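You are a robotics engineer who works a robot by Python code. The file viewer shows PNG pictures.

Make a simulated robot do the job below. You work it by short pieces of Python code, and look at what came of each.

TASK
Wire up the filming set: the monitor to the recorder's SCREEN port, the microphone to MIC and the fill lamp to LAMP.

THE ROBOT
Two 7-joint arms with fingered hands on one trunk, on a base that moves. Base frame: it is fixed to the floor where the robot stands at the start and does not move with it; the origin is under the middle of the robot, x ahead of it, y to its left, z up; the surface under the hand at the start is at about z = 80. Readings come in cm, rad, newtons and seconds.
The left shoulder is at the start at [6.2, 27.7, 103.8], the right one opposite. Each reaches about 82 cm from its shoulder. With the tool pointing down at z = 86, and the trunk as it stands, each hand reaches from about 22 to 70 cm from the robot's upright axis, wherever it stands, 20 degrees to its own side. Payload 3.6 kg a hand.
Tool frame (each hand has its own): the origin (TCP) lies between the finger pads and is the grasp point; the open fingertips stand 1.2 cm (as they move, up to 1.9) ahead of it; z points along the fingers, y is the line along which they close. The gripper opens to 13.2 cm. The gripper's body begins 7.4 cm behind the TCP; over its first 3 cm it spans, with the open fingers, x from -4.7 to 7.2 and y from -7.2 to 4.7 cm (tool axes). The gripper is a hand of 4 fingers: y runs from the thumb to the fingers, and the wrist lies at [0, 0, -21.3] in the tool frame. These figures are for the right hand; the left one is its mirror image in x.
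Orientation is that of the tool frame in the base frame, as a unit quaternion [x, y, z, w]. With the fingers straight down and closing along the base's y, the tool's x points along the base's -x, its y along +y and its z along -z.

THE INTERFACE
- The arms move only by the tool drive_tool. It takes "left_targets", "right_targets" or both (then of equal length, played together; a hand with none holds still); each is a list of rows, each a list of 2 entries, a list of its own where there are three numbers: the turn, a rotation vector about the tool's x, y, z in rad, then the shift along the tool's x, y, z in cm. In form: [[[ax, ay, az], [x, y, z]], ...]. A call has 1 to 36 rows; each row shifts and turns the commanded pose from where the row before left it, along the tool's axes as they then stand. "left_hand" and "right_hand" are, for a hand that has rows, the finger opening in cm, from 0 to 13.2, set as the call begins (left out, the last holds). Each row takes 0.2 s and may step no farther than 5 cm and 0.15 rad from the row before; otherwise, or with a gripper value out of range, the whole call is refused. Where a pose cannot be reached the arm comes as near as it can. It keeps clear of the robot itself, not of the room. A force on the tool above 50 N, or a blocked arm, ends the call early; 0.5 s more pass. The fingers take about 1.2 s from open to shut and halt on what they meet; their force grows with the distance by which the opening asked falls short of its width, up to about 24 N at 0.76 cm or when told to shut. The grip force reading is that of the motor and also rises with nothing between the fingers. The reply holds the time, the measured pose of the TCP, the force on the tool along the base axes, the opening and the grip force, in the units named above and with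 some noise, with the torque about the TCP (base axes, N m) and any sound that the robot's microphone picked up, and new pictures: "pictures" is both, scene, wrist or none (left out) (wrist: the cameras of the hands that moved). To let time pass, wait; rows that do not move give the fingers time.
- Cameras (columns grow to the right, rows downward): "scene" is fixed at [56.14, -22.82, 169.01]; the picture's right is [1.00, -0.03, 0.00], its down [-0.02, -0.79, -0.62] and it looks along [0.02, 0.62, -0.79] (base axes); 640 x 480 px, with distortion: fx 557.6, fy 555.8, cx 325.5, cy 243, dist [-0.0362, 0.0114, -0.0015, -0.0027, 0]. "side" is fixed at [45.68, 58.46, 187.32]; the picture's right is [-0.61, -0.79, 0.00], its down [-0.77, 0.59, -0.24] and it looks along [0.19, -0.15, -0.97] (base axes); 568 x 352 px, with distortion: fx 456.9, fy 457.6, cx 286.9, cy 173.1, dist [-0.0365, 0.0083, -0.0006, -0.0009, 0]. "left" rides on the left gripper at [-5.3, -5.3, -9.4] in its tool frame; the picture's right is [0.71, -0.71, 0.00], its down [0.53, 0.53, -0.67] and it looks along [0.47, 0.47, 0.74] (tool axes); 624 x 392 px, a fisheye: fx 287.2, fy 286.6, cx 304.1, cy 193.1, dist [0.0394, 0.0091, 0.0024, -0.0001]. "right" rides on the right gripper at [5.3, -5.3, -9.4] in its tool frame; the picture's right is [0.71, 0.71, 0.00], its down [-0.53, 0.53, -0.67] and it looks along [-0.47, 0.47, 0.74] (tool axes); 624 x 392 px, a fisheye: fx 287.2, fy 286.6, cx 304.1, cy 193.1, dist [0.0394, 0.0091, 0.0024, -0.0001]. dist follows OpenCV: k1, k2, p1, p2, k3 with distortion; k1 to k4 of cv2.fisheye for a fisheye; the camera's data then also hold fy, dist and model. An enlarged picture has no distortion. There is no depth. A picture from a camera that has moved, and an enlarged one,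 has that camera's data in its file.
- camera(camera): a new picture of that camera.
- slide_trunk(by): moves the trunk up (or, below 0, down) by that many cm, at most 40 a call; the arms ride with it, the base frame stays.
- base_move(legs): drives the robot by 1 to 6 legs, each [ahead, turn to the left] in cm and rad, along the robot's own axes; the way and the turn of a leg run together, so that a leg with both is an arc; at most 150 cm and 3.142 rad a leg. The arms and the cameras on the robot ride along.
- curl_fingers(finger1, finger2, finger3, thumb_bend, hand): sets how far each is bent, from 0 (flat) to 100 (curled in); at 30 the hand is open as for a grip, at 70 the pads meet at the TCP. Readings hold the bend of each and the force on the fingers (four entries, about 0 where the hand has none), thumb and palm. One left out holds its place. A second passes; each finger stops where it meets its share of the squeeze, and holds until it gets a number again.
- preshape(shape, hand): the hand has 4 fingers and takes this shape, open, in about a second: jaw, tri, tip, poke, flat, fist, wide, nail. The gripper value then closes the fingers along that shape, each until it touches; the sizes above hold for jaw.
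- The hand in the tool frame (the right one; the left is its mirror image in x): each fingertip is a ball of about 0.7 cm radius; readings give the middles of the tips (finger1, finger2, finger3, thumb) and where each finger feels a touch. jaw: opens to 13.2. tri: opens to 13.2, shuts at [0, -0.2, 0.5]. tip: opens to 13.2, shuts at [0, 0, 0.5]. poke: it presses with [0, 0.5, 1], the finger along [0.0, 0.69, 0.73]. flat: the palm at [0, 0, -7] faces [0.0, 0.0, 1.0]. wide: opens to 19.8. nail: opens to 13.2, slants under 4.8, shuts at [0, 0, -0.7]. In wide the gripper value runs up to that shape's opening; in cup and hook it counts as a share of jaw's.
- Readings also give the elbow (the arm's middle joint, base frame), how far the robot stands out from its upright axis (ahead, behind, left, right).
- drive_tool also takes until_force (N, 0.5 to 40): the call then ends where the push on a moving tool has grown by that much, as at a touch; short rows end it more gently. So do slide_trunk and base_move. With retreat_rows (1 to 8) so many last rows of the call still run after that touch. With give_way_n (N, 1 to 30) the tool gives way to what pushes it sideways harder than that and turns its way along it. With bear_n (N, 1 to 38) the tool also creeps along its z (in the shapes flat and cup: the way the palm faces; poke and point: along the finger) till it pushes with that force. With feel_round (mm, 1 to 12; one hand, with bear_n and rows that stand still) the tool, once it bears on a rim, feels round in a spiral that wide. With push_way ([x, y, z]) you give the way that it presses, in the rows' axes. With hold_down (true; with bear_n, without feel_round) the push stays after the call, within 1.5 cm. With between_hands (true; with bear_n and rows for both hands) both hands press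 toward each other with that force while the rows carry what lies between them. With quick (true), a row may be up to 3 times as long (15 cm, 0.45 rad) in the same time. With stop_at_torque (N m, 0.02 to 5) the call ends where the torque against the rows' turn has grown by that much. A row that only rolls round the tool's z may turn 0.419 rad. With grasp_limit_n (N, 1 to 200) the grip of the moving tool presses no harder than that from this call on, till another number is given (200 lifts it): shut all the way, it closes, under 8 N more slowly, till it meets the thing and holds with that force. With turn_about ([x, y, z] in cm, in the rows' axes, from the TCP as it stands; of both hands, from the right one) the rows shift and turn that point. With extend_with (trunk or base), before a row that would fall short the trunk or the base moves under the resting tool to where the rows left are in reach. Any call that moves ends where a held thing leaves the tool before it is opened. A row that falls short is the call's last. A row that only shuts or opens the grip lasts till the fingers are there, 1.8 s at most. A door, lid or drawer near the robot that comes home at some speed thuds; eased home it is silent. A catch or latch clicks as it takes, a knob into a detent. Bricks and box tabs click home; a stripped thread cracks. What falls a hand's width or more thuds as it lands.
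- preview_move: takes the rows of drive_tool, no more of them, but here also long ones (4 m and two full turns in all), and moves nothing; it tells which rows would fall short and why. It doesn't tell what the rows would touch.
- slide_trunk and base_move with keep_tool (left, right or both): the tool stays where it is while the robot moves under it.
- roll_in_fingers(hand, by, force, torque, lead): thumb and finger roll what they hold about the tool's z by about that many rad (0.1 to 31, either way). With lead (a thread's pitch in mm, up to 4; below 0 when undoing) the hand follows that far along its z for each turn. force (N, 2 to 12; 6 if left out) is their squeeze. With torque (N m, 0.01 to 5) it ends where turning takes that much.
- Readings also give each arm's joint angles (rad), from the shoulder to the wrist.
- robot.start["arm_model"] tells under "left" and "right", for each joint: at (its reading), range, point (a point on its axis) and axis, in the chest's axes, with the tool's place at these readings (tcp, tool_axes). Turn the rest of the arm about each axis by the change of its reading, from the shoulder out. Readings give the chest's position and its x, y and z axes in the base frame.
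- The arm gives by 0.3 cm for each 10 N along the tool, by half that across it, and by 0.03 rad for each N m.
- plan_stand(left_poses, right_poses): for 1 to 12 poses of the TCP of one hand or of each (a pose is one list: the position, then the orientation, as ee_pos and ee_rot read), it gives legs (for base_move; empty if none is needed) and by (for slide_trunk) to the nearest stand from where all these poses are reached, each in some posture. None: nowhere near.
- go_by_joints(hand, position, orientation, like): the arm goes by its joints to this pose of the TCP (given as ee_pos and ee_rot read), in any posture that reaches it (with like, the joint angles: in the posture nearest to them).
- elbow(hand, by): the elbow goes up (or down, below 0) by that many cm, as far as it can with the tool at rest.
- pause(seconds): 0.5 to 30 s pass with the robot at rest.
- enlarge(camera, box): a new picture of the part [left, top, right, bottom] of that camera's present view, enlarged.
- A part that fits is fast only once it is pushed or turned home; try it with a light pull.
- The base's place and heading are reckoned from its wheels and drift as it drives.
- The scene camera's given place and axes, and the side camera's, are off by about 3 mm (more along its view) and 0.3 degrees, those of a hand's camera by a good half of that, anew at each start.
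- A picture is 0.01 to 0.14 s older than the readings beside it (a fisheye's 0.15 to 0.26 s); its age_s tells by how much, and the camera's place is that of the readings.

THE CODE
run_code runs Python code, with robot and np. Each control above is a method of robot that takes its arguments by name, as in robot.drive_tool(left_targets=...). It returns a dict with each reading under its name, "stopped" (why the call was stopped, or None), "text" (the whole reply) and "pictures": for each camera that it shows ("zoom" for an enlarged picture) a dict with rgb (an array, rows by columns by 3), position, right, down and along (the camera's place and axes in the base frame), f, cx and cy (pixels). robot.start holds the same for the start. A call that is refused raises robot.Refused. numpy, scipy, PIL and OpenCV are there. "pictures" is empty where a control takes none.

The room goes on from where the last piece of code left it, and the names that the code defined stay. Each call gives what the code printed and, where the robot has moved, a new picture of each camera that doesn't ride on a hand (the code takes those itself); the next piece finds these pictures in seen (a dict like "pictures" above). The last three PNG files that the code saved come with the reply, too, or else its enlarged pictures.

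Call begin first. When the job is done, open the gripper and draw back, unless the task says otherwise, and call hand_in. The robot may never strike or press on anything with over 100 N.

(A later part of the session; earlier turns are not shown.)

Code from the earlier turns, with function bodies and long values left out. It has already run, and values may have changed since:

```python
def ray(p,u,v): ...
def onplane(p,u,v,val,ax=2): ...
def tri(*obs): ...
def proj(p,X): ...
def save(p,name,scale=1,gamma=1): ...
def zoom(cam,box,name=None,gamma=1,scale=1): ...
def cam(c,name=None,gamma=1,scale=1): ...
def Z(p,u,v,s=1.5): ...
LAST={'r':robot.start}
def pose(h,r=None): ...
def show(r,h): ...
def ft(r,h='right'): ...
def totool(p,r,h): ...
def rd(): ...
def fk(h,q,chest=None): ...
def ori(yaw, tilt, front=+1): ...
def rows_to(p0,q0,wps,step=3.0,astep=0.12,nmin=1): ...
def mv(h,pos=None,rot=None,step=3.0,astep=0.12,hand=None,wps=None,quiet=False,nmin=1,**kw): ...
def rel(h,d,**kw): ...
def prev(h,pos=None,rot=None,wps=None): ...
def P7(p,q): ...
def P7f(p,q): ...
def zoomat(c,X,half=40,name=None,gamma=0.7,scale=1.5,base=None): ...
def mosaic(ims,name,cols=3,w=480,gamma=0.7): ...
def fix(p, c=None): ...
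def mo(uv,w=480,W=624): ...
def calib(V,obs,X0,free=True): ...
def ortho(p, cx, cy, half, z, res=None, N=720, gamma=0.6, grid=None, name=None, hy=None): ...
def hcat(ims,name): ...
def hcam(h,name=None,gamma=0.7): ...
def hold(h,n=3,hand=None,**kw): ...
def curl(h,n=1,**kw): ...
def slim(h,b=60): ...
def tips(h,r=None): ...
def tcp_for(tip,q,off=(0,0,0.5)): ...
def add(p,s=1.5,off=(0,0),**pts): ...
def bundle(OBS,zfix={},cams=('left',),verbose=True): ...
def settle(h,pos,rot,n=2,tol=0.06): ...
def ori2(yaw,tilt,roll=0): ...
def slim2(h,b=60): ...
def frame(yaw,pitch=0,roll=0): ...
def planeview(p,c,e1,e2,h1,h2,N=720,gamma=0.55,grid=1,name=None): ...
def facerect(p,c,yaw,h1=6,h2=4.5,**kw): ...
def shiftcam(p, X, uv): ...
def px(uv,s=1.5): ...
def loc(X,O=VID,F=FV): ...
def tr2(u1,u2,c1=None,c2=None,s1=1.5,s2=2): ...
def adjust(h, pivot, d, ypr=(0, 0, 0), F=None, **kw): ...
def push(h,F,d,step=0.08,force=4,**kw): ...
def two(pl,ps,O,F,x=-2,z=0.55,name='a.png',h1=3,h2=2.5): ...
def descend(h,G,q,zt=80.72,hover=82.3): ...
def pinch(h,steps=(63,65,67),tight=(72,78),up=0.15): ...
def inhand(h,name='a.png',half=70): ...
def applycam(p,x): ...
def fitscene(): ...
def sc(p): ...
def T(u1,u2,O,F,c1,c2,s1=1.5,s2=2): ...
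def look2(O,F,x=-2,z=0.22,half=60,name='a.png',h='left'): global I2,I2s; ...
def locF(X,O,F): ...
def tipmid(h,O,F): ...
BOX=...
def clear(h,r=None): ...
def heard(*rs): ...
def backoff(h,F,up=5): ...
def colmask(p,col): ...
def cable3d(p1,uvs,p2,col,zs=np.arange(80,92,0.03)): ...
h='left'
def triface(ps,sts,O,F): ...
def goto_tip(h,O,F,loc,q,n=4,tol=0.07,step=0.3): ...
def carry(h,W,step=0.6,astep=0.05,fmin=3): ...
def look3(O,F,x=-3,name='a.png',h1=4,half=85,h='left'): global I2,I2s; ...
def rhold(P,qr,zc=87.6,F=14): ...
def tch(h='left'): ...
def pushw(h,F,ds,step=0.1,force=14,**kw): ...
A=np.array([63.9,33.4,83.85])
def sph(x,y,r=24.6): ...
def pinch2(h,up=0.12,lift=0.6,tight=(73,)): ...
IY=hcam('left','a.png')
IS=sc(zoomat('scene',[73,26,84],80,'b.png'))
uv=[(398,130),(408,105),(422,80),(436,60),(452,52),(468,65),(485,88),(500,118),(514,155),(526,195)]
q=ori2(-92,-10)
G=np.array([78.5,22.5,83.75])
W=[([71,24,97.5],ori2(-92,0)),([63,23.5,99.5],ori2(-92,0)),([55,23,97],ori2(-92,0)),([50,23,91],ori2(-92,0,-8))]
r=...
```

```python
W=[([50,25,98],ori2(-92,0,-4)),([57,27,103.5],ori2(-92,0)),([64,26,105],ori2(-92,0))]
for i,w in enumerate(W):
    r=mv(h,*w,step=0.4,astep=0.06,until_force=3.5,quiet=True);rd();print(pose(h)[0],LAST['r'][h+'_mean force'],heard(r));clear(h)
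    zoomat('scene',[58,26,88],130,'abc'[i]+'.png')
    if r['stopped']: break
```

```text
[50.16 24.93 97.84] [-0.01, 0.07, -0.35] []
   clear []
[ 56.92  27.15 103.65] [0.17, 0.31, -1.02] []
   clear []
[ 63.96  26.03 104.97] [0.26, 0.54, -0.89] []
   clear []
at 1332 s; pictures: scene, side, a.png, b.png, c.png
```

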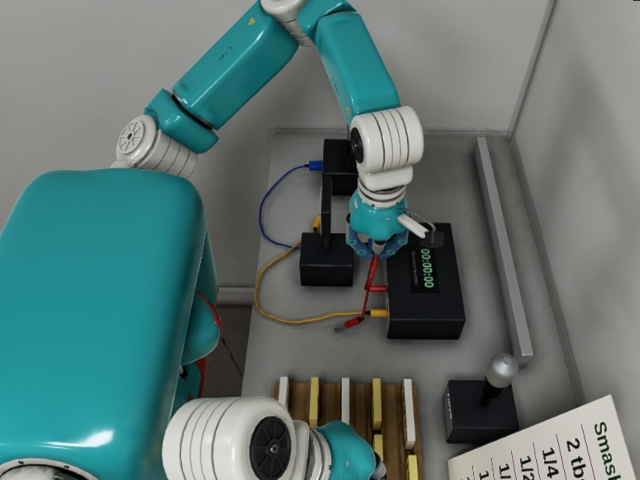

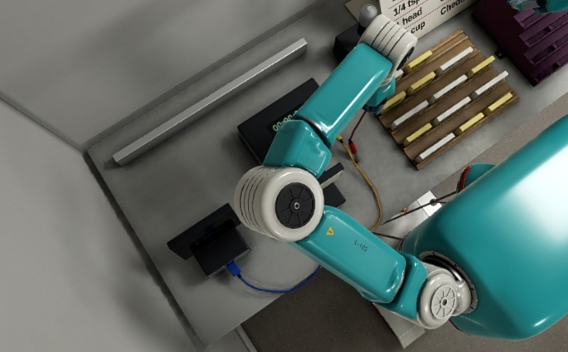

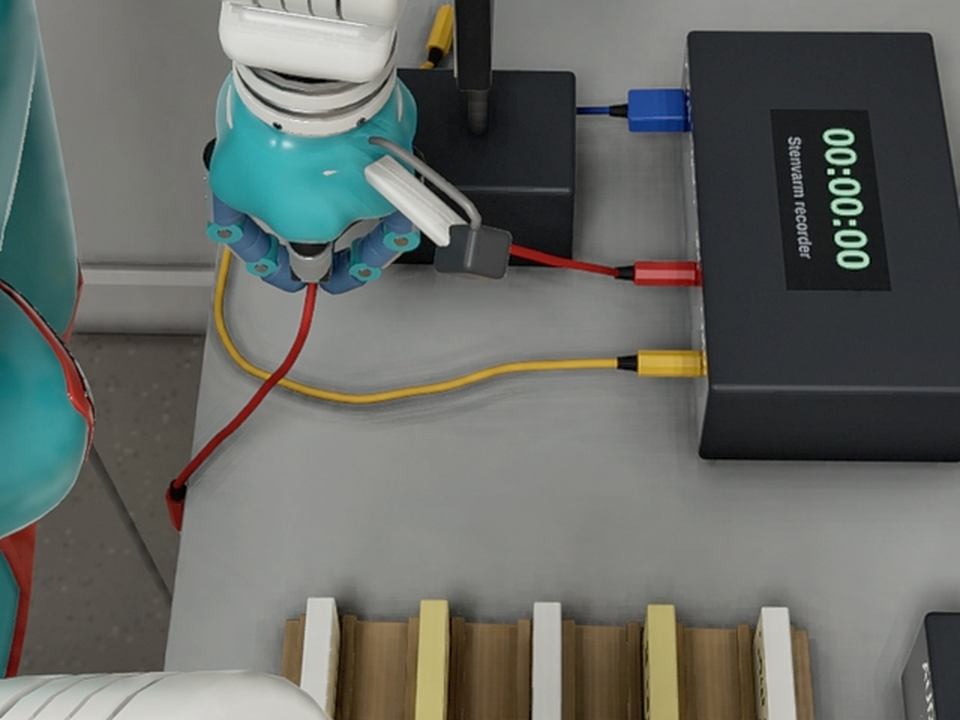

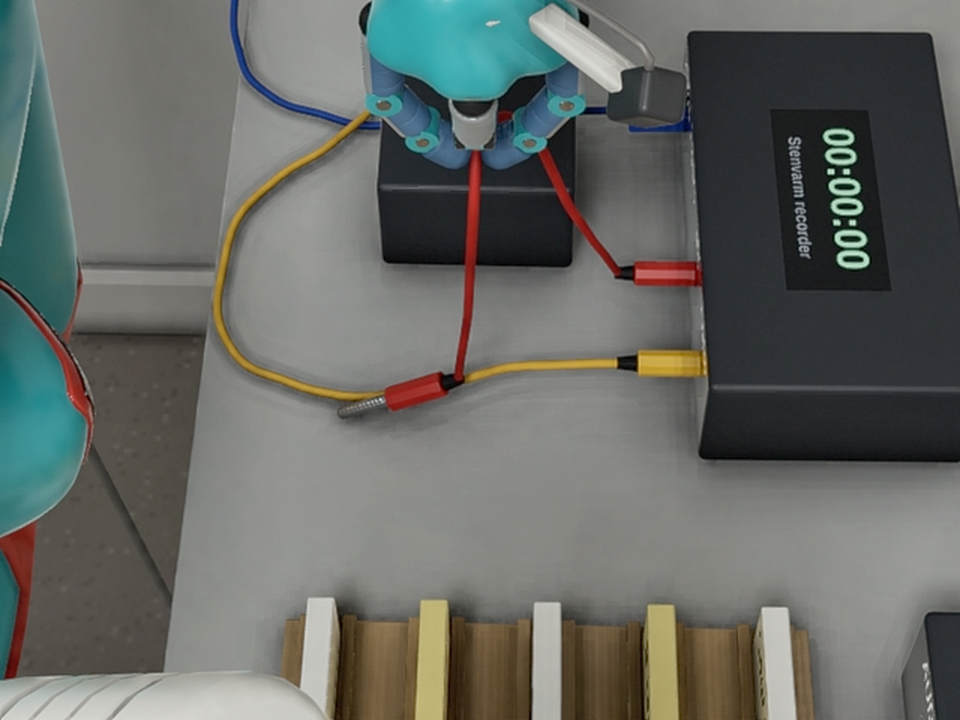

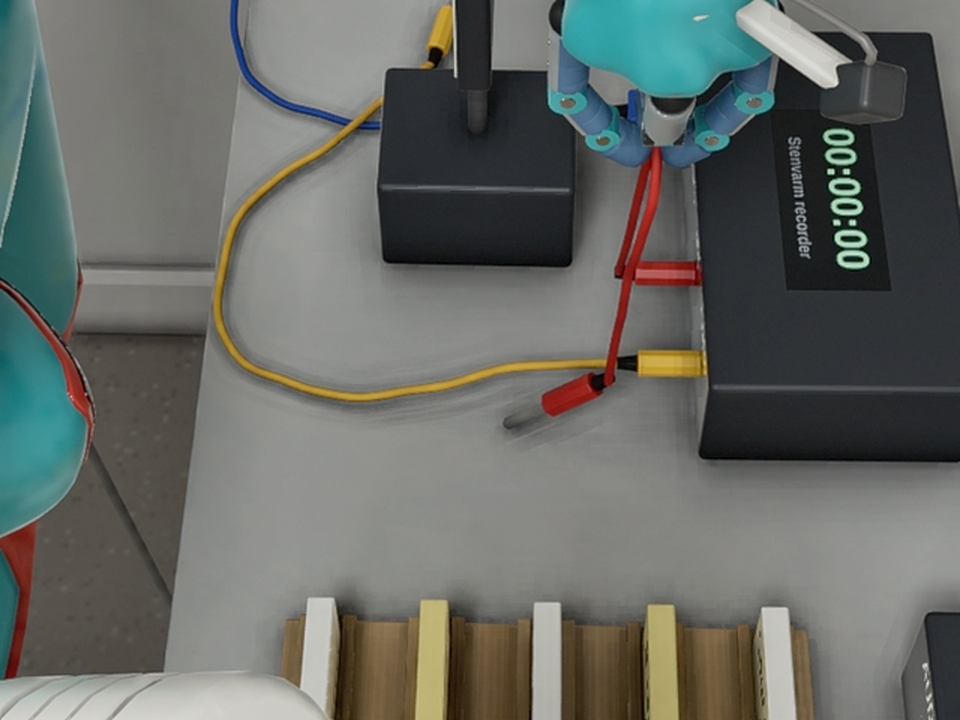

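```python
W=[([67,22.5,106],ori2(-92,0)),([71.5,21.5,105.5],ori2(-92,0))]
for i,w in enumerate(W):
    r=mv(h,*w,step=0.3,astep=0.06,until_force=3.5,quiet=True);rd();print(pose(h)[0],LAST['r'][h+'_mean force'],heard(r));clear(h)
    zoomat('scene',[66,26,88],110,'abc'[i]+'.png')
    if r['stopped']: break
hcam('right','c.png')
```

```text
t=1334.2 left pos [ 65.22  24.52 105.1 ] z [-0.004  0.    -1.   ] y [ 0.032  0.999 -0.   ] F [0.8, 1.3, -2.6] w 3.5 g 0.2 elb [55.29, 51.5, 128.14] stop stopped in row 9 (left hand): the force on the tool changed by as much as was asked; the commanded pose now lies on the row's line, as far along as the tool got
[ 65.22  24.54 105.2 ] [-0.5, 1.39, -3.74] []
   clear []
at 1335 s; pictures: scene, side, a.png, c.png
```

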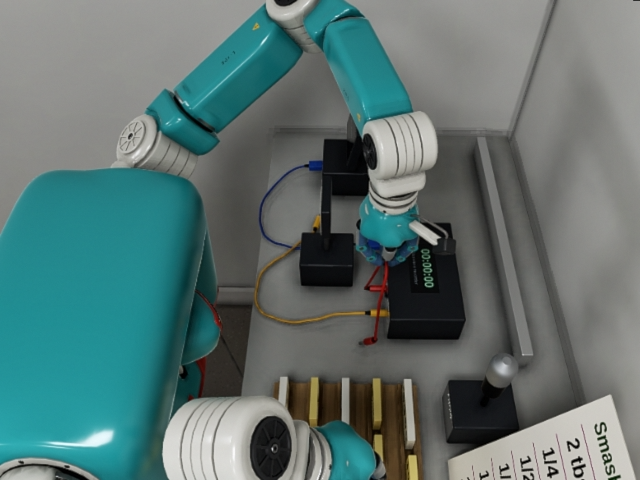

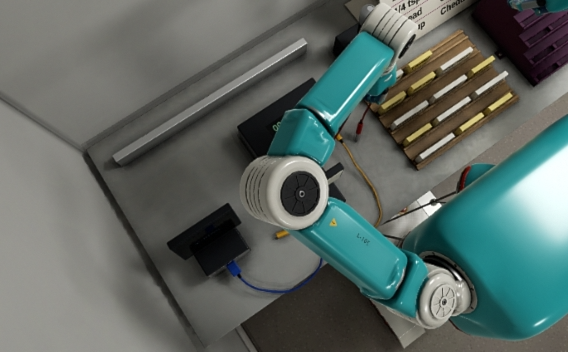

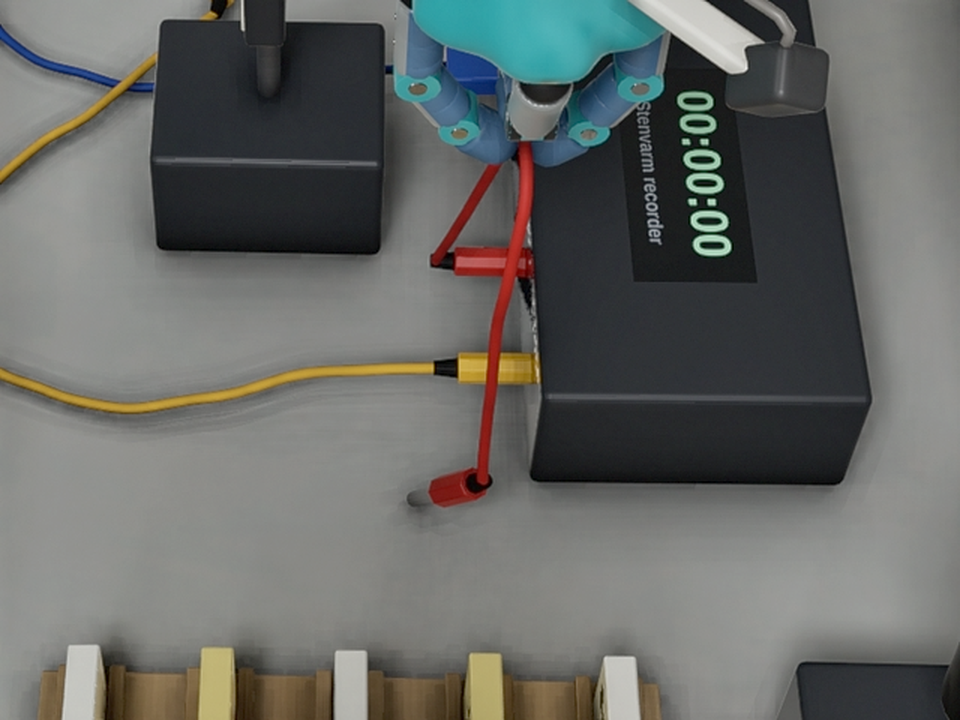

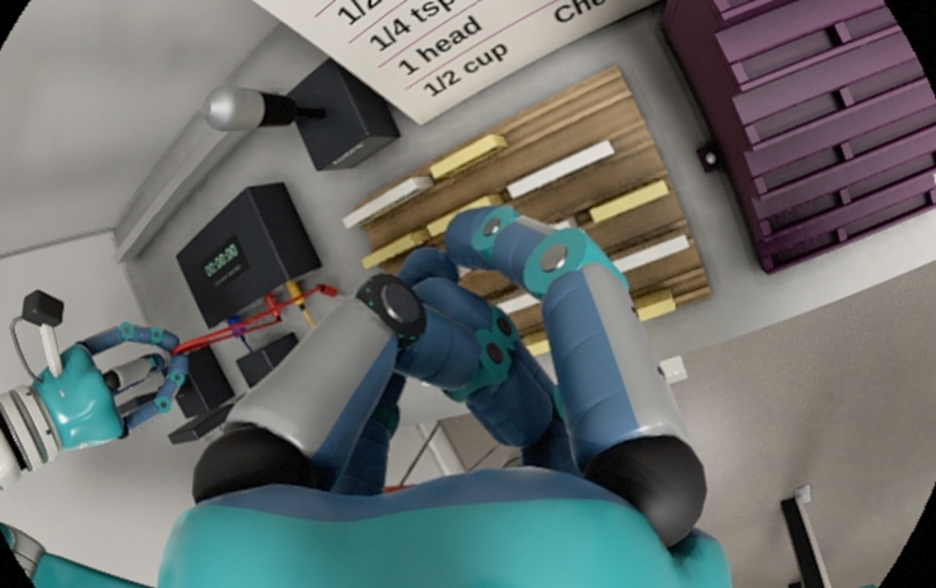

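```python
W=[([64.5,23.8,104],ori2(-92,0)),([61.5,22.8,103.6],ori2(-92,0)),([58,24.5,103.6],ori2(-92,0)),([55.5,27.5,102.8],ori2(-92,0))]
for i,w in enumerate(W):
    r=mv(h,*w,step=0.3,astep=0.06,until_force=5,quiet=True);rd();print(pose(h)[0],LAST['r'][h+'_mean force'],heard(r));clear(h)
    zoomat('scene',[62,26,88],110,'aabc'[i]+'.png')
    if r['stopped']: break
```

```text
[ 64.51  23.73 104.12] [-0.36, 0.12, -0.27] []
   clear []
[ 61.42  22.85 103.61] [0.03, -0.01, -0.22] []
   clear []
[ 58.06  24.54 103.67] [-0.47, -0.08, -0.42] []
   clear []
[ 55.48  27.61 102.68] [0.06, -0.37, 0.45] []
   clear []
at 1348 s; pictures: scene, side, a.png, b.png, c.png
```

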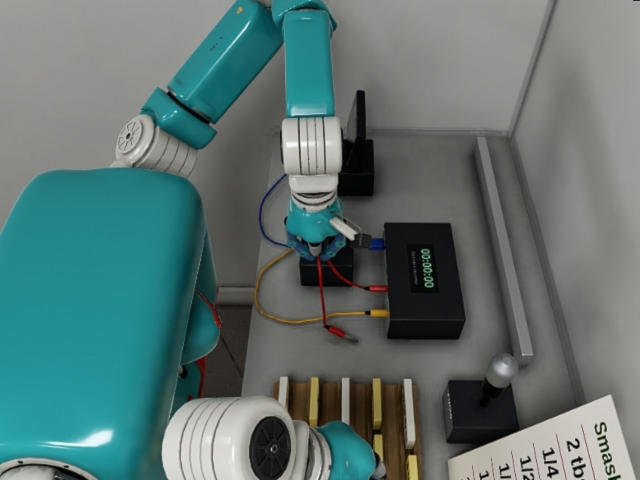

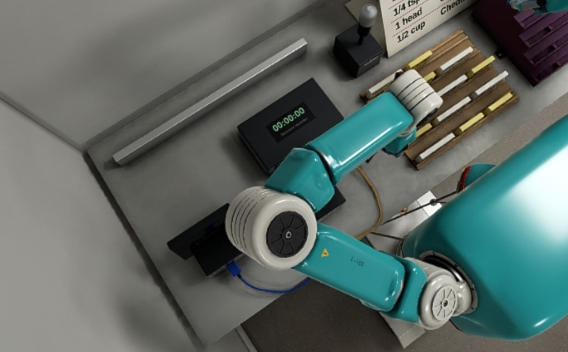

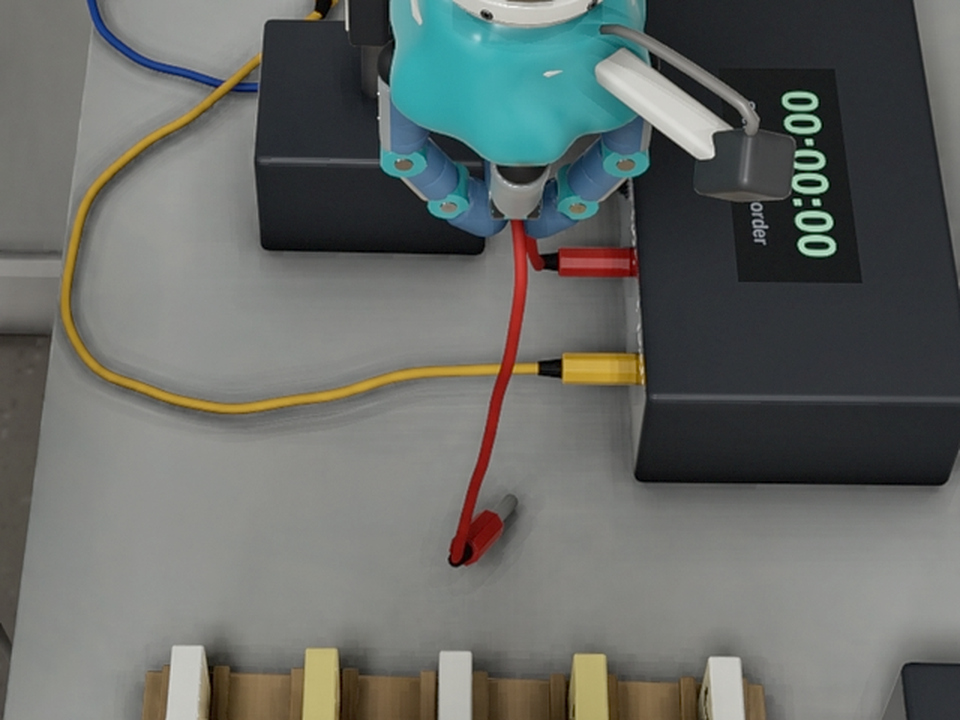

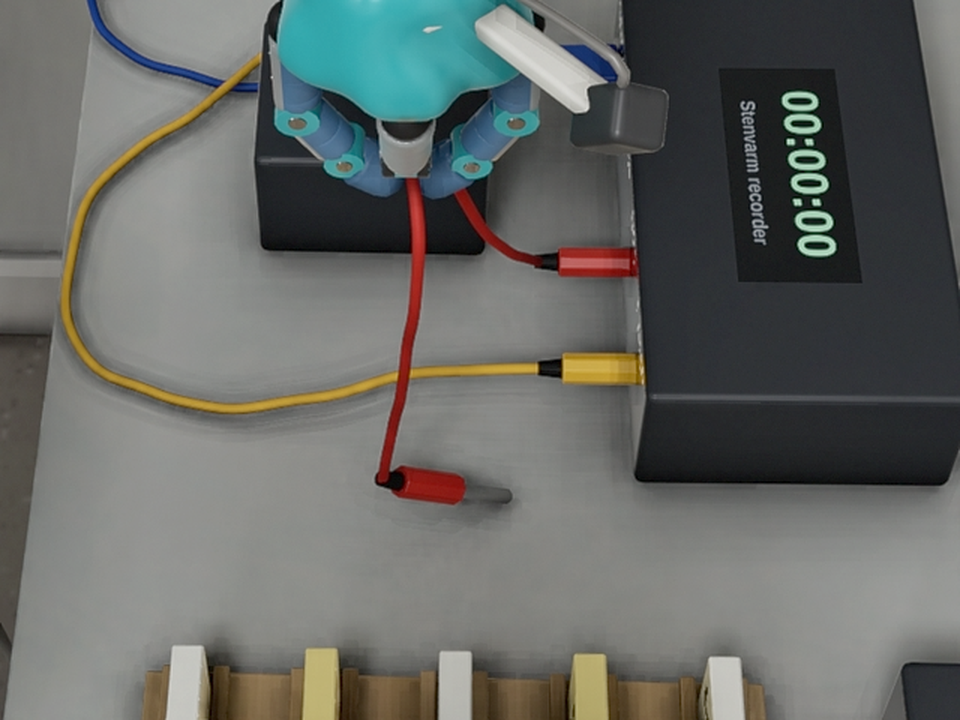

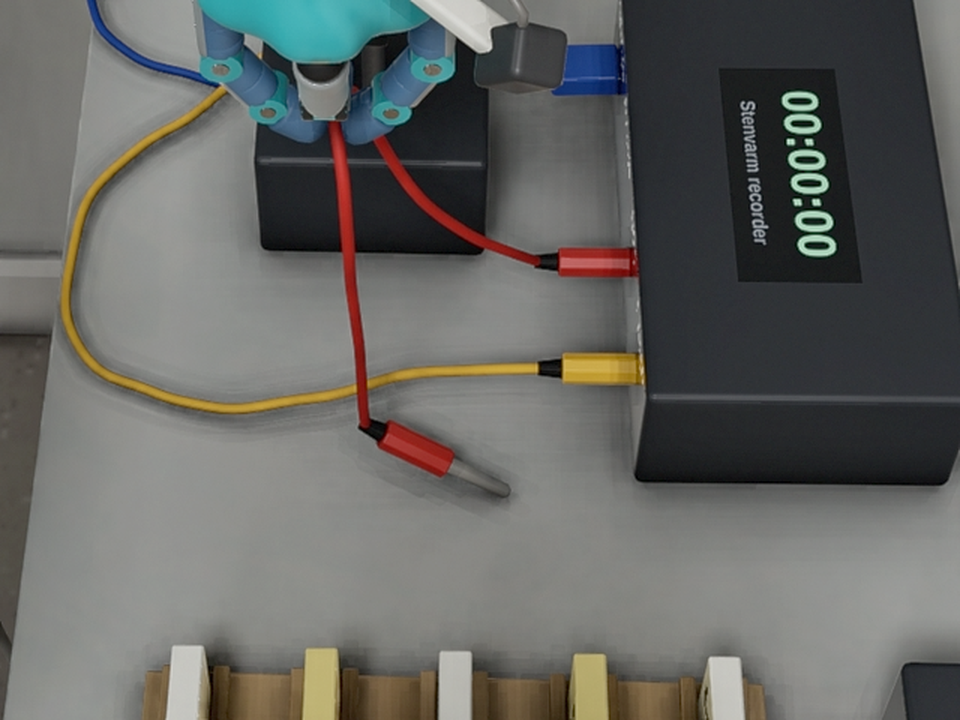

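```python
import inspect
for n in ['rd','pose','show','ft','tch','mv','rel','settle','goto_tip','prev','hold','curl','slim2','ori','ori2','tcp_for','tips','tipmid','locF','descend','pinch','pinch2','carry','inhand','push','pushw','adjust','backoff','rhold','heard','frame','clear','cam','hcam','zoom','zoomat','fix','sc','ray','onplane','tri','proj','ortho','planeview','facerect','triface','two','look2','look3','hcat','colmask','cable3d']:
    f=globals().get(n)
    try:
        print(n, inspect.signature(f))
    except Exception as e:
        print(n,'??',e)
print(BOX)
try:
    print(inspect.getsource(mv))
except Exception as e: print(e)
p=cam('scene')
im=ortho(p,62,24,22,80.6,name='o1.png',grid=5)
```

```text
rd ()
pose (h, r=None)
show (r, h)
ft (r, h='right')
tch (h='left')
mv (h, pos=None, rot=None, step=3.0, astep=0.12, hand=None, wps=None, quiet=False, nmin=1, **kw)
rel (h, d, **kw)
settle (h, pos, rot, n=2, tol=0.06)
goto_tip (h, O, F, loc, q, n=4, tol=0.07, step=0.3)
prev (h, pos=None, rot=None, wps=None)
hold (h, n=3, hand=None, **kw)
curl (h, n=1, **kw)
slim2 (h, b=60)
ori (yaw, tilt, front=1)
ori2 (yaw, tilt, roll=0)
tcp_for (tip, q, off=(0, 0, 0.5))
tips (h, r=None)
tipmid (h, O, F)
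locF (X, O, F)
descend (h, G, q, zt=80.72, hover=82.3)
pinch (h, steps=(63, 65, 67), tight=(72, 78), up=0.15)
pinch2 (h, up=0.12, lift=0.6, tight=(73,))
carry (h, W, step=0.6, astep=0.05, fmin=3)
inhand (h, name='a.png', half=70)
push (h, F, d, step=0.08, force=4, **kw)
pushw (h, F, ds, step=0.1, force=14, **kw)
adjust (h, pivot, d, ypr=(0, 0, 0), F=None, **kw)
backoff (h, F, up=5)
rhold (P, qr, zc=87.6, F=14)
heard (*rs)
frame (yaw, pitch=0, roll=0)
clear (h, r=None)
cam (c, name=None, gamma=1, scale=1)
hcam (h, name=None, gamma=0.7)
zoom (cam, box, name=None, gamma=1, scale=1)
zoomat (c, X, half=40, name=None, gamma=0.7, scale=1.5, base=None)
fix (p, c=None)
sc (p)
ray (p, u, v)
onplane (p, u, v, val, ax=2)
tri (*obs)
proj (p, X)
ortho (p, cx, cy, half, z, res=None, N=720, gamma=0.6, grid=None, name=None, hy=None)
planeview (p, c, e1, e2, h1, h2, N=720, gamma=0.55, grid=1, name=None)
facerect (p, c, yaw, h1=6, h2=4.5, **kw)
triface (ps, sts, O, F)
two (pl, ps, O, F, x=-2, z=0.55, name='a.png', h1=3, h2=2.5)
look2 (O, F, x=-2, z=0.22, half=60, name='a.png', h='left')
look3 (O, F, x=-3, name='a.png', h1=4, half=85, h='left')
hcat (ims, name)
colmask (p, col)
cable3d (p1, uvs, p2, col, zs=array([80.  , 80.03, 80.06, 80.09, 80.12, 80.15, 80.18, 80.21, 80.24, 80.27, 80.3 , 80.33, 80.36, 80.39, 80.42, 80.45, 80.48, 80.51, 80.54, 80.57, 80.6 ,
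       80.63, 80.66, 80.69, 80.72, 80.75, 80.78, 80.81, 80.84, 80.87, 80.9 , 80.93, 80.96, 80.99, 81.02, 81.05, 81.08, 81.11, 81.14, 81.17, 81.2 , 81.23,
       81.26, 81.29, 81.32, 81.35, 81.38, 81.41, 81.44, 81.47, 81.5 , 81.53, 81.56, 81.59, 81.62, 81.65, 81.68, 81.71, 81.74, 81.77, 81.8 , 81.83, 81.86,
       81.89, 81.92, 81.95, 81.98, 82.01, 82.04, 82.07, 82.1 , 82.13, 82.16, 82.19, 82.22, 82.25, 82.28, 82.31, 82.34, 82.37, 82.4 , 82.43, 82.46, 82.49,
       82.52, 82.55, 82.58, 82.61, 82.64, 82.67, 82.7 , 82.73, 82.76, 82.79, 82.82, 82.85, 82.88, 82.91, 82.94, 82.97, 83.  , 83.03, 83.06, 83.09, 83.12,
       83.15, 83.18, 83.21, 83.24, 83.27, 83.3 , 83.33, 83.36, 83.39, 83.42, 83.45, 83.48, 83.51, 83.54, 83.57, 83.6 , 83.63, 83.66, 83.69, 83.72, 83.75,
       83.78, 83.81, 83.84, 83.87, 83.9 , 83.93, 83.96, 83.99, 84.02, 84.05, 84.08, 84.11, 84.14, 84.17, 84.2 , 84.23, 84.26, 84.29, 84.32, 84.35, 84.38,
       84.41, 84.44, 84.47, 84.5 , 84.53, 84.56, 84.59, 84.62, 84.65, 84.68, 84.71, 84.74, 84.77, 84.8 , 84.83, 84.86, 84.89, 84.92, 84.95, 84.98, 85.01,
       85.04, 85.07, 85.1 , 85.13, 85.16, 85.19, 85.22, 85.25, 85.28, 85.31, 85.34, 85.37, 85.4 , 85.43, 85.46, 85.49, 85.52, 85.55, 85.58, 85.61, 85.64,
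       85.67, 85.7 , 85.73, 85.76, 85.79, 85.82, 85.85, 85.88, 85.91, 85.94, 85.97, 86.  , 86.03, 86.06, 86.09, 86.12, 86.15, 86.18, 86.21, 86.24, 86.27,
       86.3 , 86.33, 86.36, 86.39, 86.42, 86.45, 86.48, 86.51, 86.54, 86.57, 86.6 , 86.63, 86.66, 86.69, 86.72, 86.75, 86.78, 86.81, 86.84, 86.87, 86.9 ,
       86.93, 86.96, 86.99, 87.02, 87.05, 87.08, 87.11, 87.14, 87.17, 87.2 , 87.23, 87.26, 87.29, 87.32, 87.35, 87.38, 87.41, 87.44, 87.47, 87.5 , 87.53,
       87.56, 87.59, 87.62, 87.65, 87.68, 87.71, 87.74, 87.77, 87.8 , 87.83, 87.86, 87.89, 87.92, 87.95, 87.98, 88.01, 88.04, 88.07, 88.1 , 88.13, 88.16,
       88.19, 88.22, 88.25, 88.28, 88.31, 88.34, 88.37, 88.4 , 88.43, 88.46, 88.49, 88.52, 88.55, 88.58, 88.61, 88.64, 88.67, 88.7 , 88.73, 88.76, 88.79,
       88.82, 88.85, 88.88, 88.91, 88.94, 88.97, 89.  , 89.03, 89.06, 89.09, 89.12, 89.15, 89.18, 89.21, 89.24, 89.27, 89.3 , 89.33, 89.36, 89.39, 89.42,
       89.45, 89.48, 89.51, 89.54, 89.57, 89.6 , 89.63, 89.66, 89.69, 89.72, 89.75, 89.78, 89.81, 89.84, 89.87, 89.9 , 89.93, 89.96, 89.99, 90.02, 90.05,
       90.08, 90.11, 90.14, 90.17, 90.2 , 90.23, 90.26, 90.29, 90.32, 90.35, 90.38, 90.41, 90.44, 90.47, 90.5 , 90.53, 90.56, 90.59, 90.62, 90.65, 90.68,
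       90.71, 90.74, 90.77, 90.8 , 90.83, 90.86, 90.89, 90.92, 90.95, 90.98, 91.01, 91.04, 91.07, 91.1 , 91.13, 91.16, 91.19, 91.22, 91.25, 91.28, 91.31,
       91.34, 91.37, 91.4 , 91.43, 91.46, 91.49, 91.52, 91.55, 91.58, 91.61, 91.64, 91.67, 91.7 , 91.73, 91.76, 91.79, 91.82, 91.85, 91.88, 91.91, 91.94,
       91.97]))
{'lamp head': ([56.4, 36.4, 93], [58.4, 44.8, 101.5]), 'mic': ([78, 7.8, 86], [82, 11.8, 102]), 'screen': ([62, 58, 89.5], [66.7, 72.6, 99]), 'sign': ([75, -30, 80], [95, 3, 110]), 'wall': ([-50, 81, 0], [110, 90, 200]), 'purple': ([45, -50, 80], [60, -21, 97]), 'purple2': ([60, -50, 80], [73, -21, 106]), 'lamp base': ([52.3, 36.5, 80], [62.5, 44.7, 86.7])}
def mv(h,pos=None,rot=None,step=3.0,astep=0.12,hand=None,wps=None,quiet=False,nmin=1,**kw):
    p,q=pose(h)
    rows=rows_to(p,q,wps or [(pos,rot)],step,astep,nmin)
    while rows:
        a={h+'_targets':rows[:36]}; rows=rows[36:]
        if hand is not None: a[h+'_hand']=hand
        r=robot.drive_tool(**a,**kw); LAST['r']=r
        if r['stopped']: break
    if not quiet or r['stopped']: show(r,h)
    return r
at 1348 s; pictures: o1.png
```

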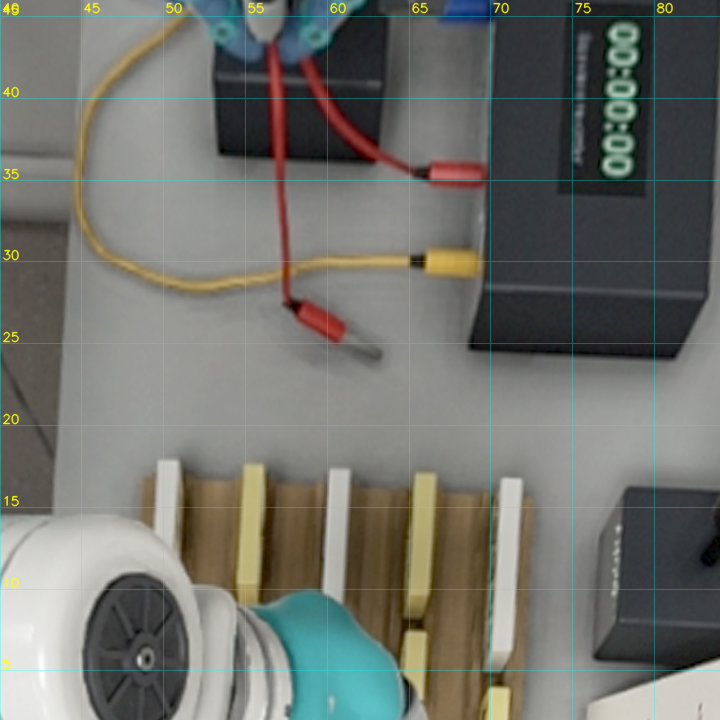

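```python
p=cam('scene','s.png',gamma=0.7,scale=1.5); p2=cam('side','d.png',gamma=0.7,scale=1.5)
```

```text
at 1348 s; pictures: s.png, d.png
```

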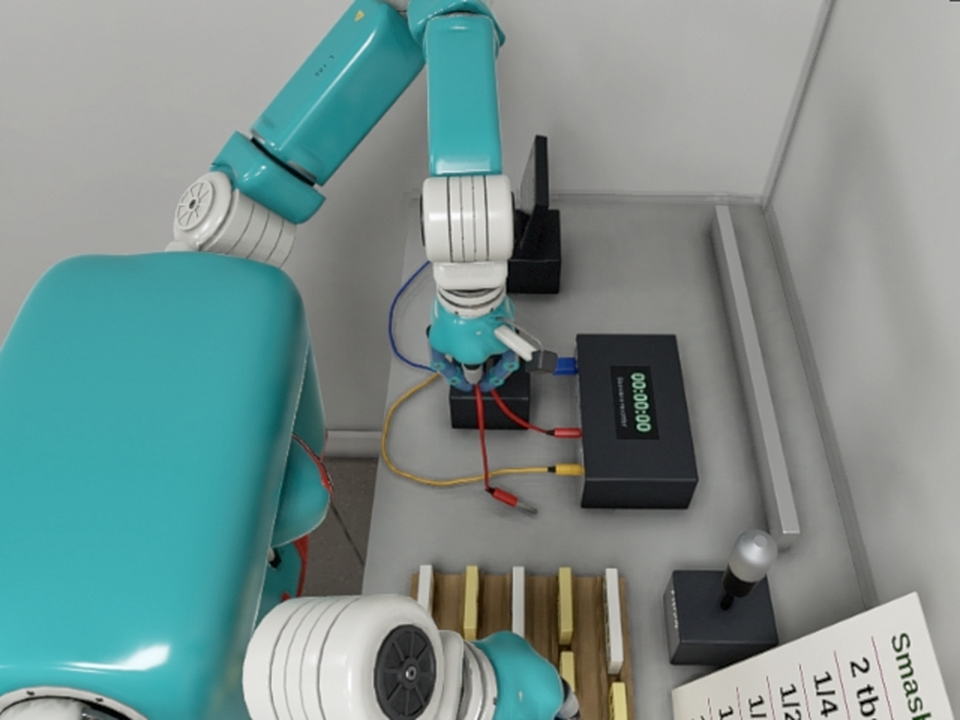

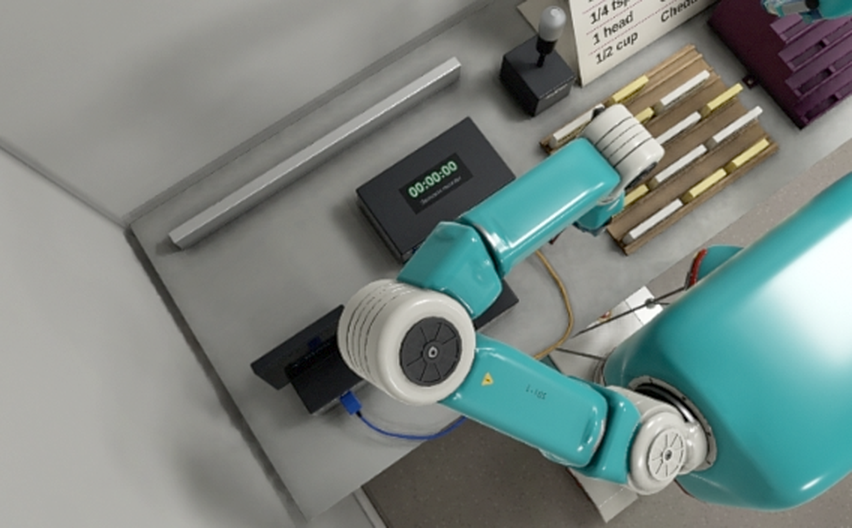

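```python
h='left'
rd()
ims=[]
for P in ([52.5,26,100.5],[50,25,98.0],[48.2,24.5,95]):
    r=mv(h,P,None,step=0.5,until_force=4,quiet=True);rd();show(LAST['r'],h);clear(h)
    ims.append(ortho(sc(cam('scene')),58,27,14,80.6,N=480,grid=2))
    if r['stopped']: break
hcat(ims,'a.png')
```

```text
t=1351.3 left pos [ 52.54  26.12 100.75] z [ 0.002 -0.    -1.   ] y [0.034 0.999 0.   ] F [0.7, -0.6, 0.6] w 3.47 g 0.1 elb [53.13, 53.91, 129.6] stop None
   clear []
t=1354.2 left pos [49.8  24.85 97.77] z [ 0.002 -0.    -1.   ] y [0.034 0.999 0.   ] F [-0.6, -0.1, -0.2] w 3.47 g 0.0 elb [54.42, 51.45, 129.61] stop None
   clear []
t=1356.7 left pos [48.27 24.42 95.1 ] z [ 0.002 -0.    -1.   ] y [0.034 0.999 0.   ] F [0.5, 0.4, 0.3] w 3.46 g 0.0 elb [55.34, 49.39, 129.19] stop None
   clear []
at 1357 s; pictures: scene, side, a.png
```

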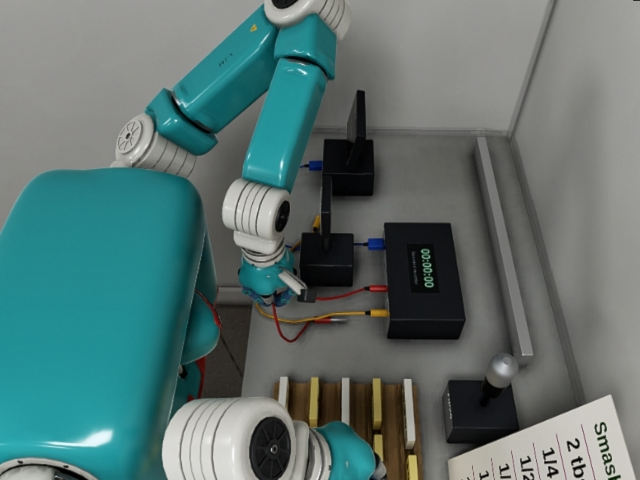

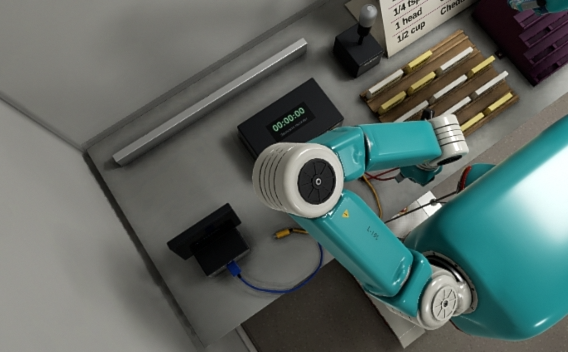

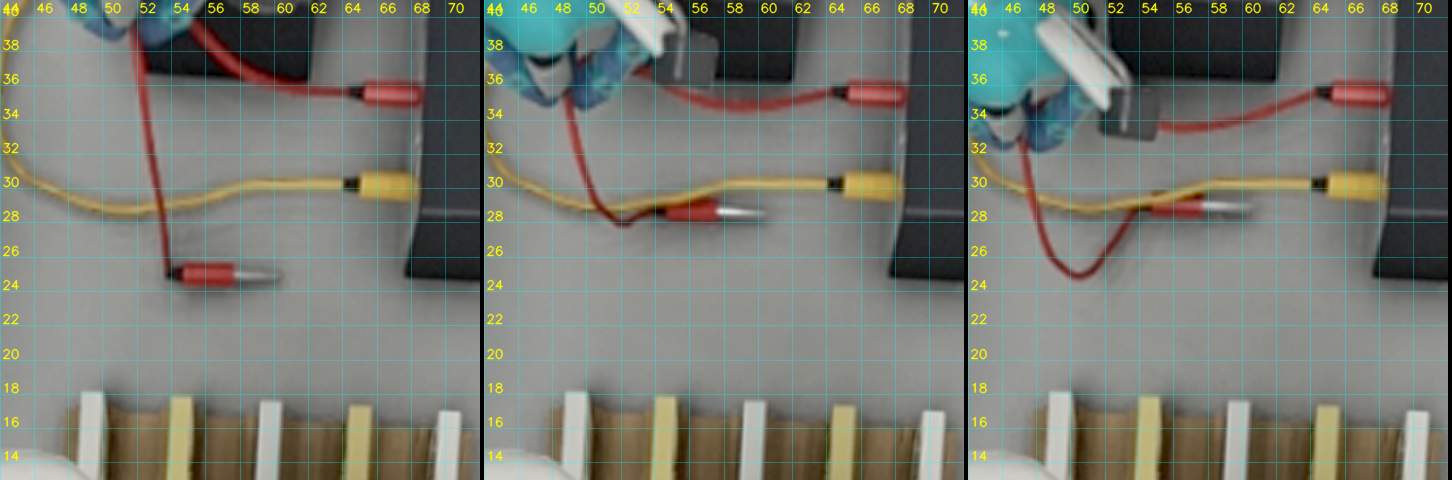

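```python
def ringgo(Ps,cx=57,cy=26,half=14,name='a.png',step=0.5):
    ims=[]
    for P in Ps:
        r=mv(h,P,None,step=step,until_force=4,quiet=True);rd();p=pose(h)[0];print(np.round(p,1),'dA',round(np.linalg.norm(p-A),1),LAST['r'][h+'_mean force'],r['stopped'],heard(r,LAST['r']));clear(h)
        ims.append(ortho(sc(cam('scene')),cx,cy,half,80.6,N=480,grid=2))
        if r['stopped']: break
    hcat(ims[-3:],name)
ringgo([[51,23.5,98.3],[53.5,23.3,100.3],[53.3,25.5,99.8]])
```

```text
[51.1 23.5 98.1] dA 21.6 [-0.16, -0.39, 0.08] None []
   clear []
[ 53.5  23.4 100.4] dA 22.0 [-0.31, 0.3, 0.11] None []
   clear []
[53.2 25.5 99.9] dA 20.8 [0.2, -0.26, -0.32] None []
   clear []
at 1365 s; pictures: scene, side, a.png
```

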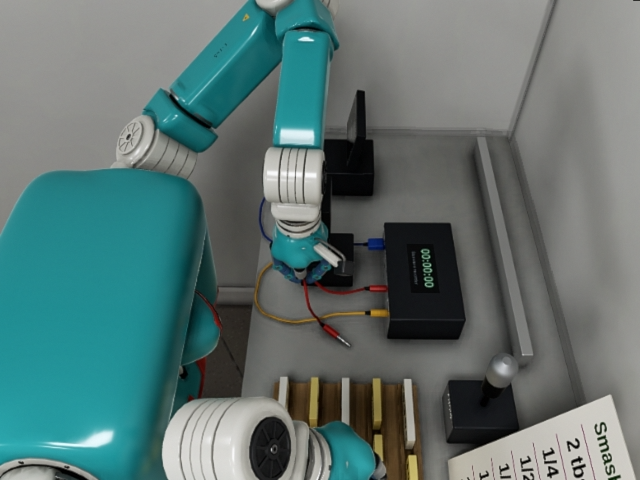

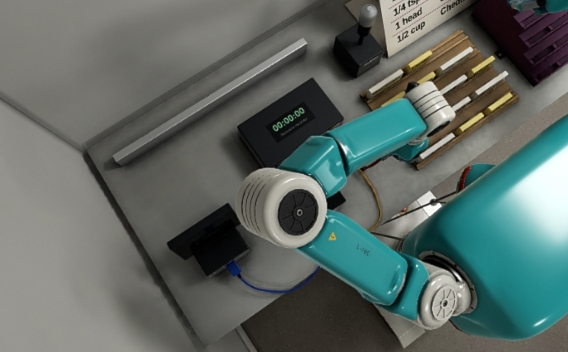

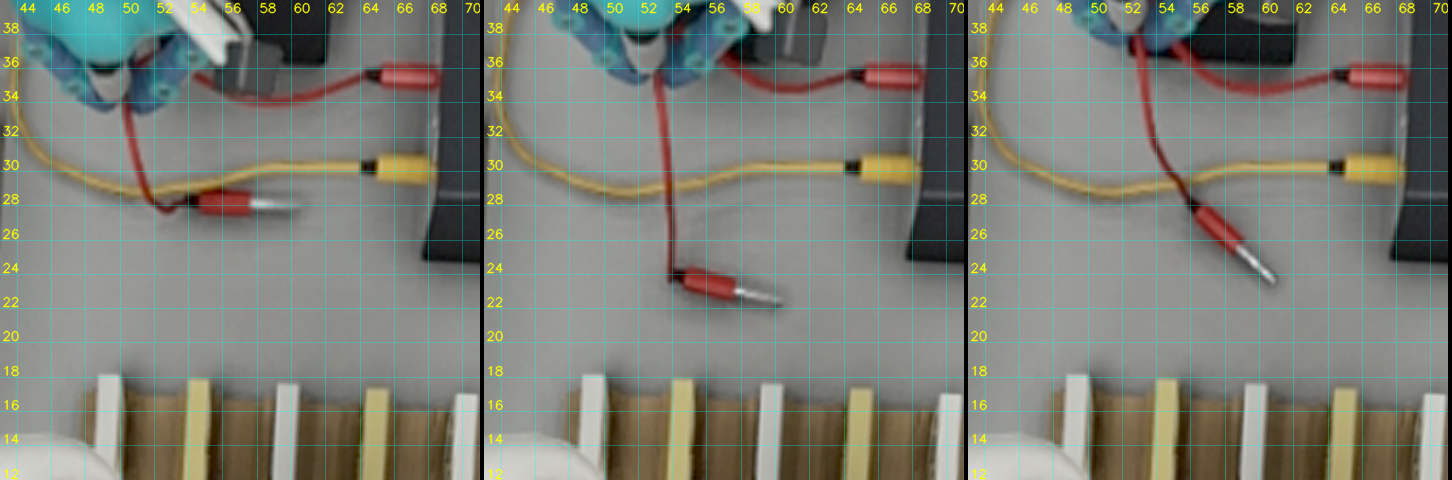

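```python
ringgo([[52.6,31.5,99.4],[51,33,97.0]],cx=56,cy=27,step=0.4)
```

```text
[52.6 31.4 99.2] dA 19.1 [-0.04, -0.4, -0.01] None []
   clear ['hand-lamp head:3.9']
[51.3 32.9 97.3] dA 18.4 [0.21, 0.4, -0.08] None []
   clear ['hand-lamp head:2.7']
at 1372 s; pictures: scene, side, a.png
```

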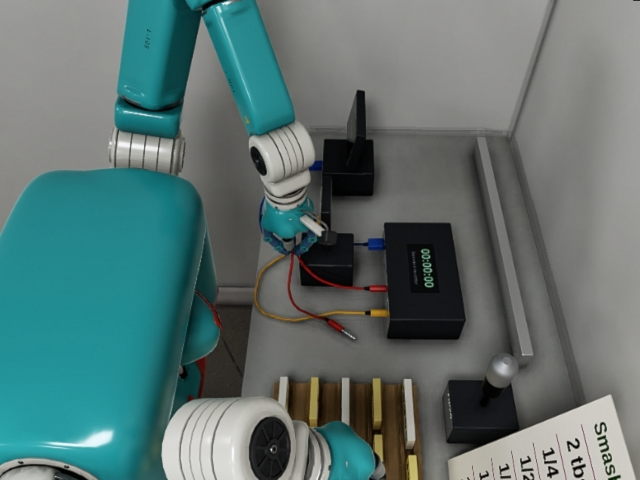

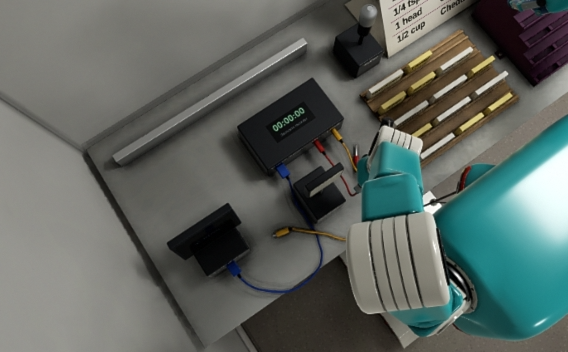

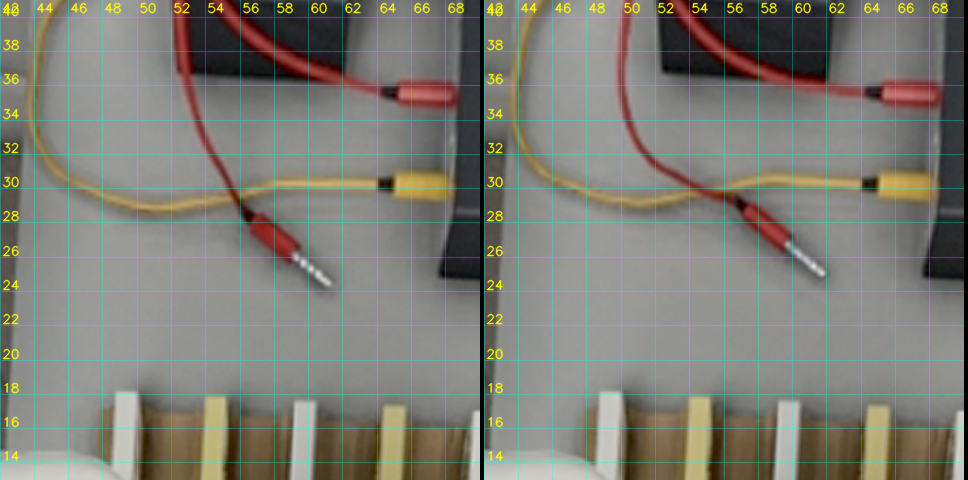

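```python
ringgo([[48.5,34.5,95],[46.8,35,92],[46,35,88]],cx=55,cy=29,step=0.4)
print(LAST['r']['left_joint angles'],LAST['r']['left_elbow'])
```

```text
[51.3 32.9 97.3] dA 18.4 [0.0, 0.36, 0.18] None []
   clear ['hand-lamp head:2.7']
[51.3 33.1 97.1] dA 18.3 [0.06, -0.26, 0.02] None []
   clear ['hand-lamp head:2.5']
[51.4 33.  96.8] dA 18.1 [-0.18, -0.05, -0.29] None []
   clear ['hand-lamp head:2.4']
[2.918, 0.857, -2.553, 2.513, -0.621, 0.632, -0.572] [40.88, 48.29, 140.12]
at 1376 s; pictures: scene, side, a.png
```

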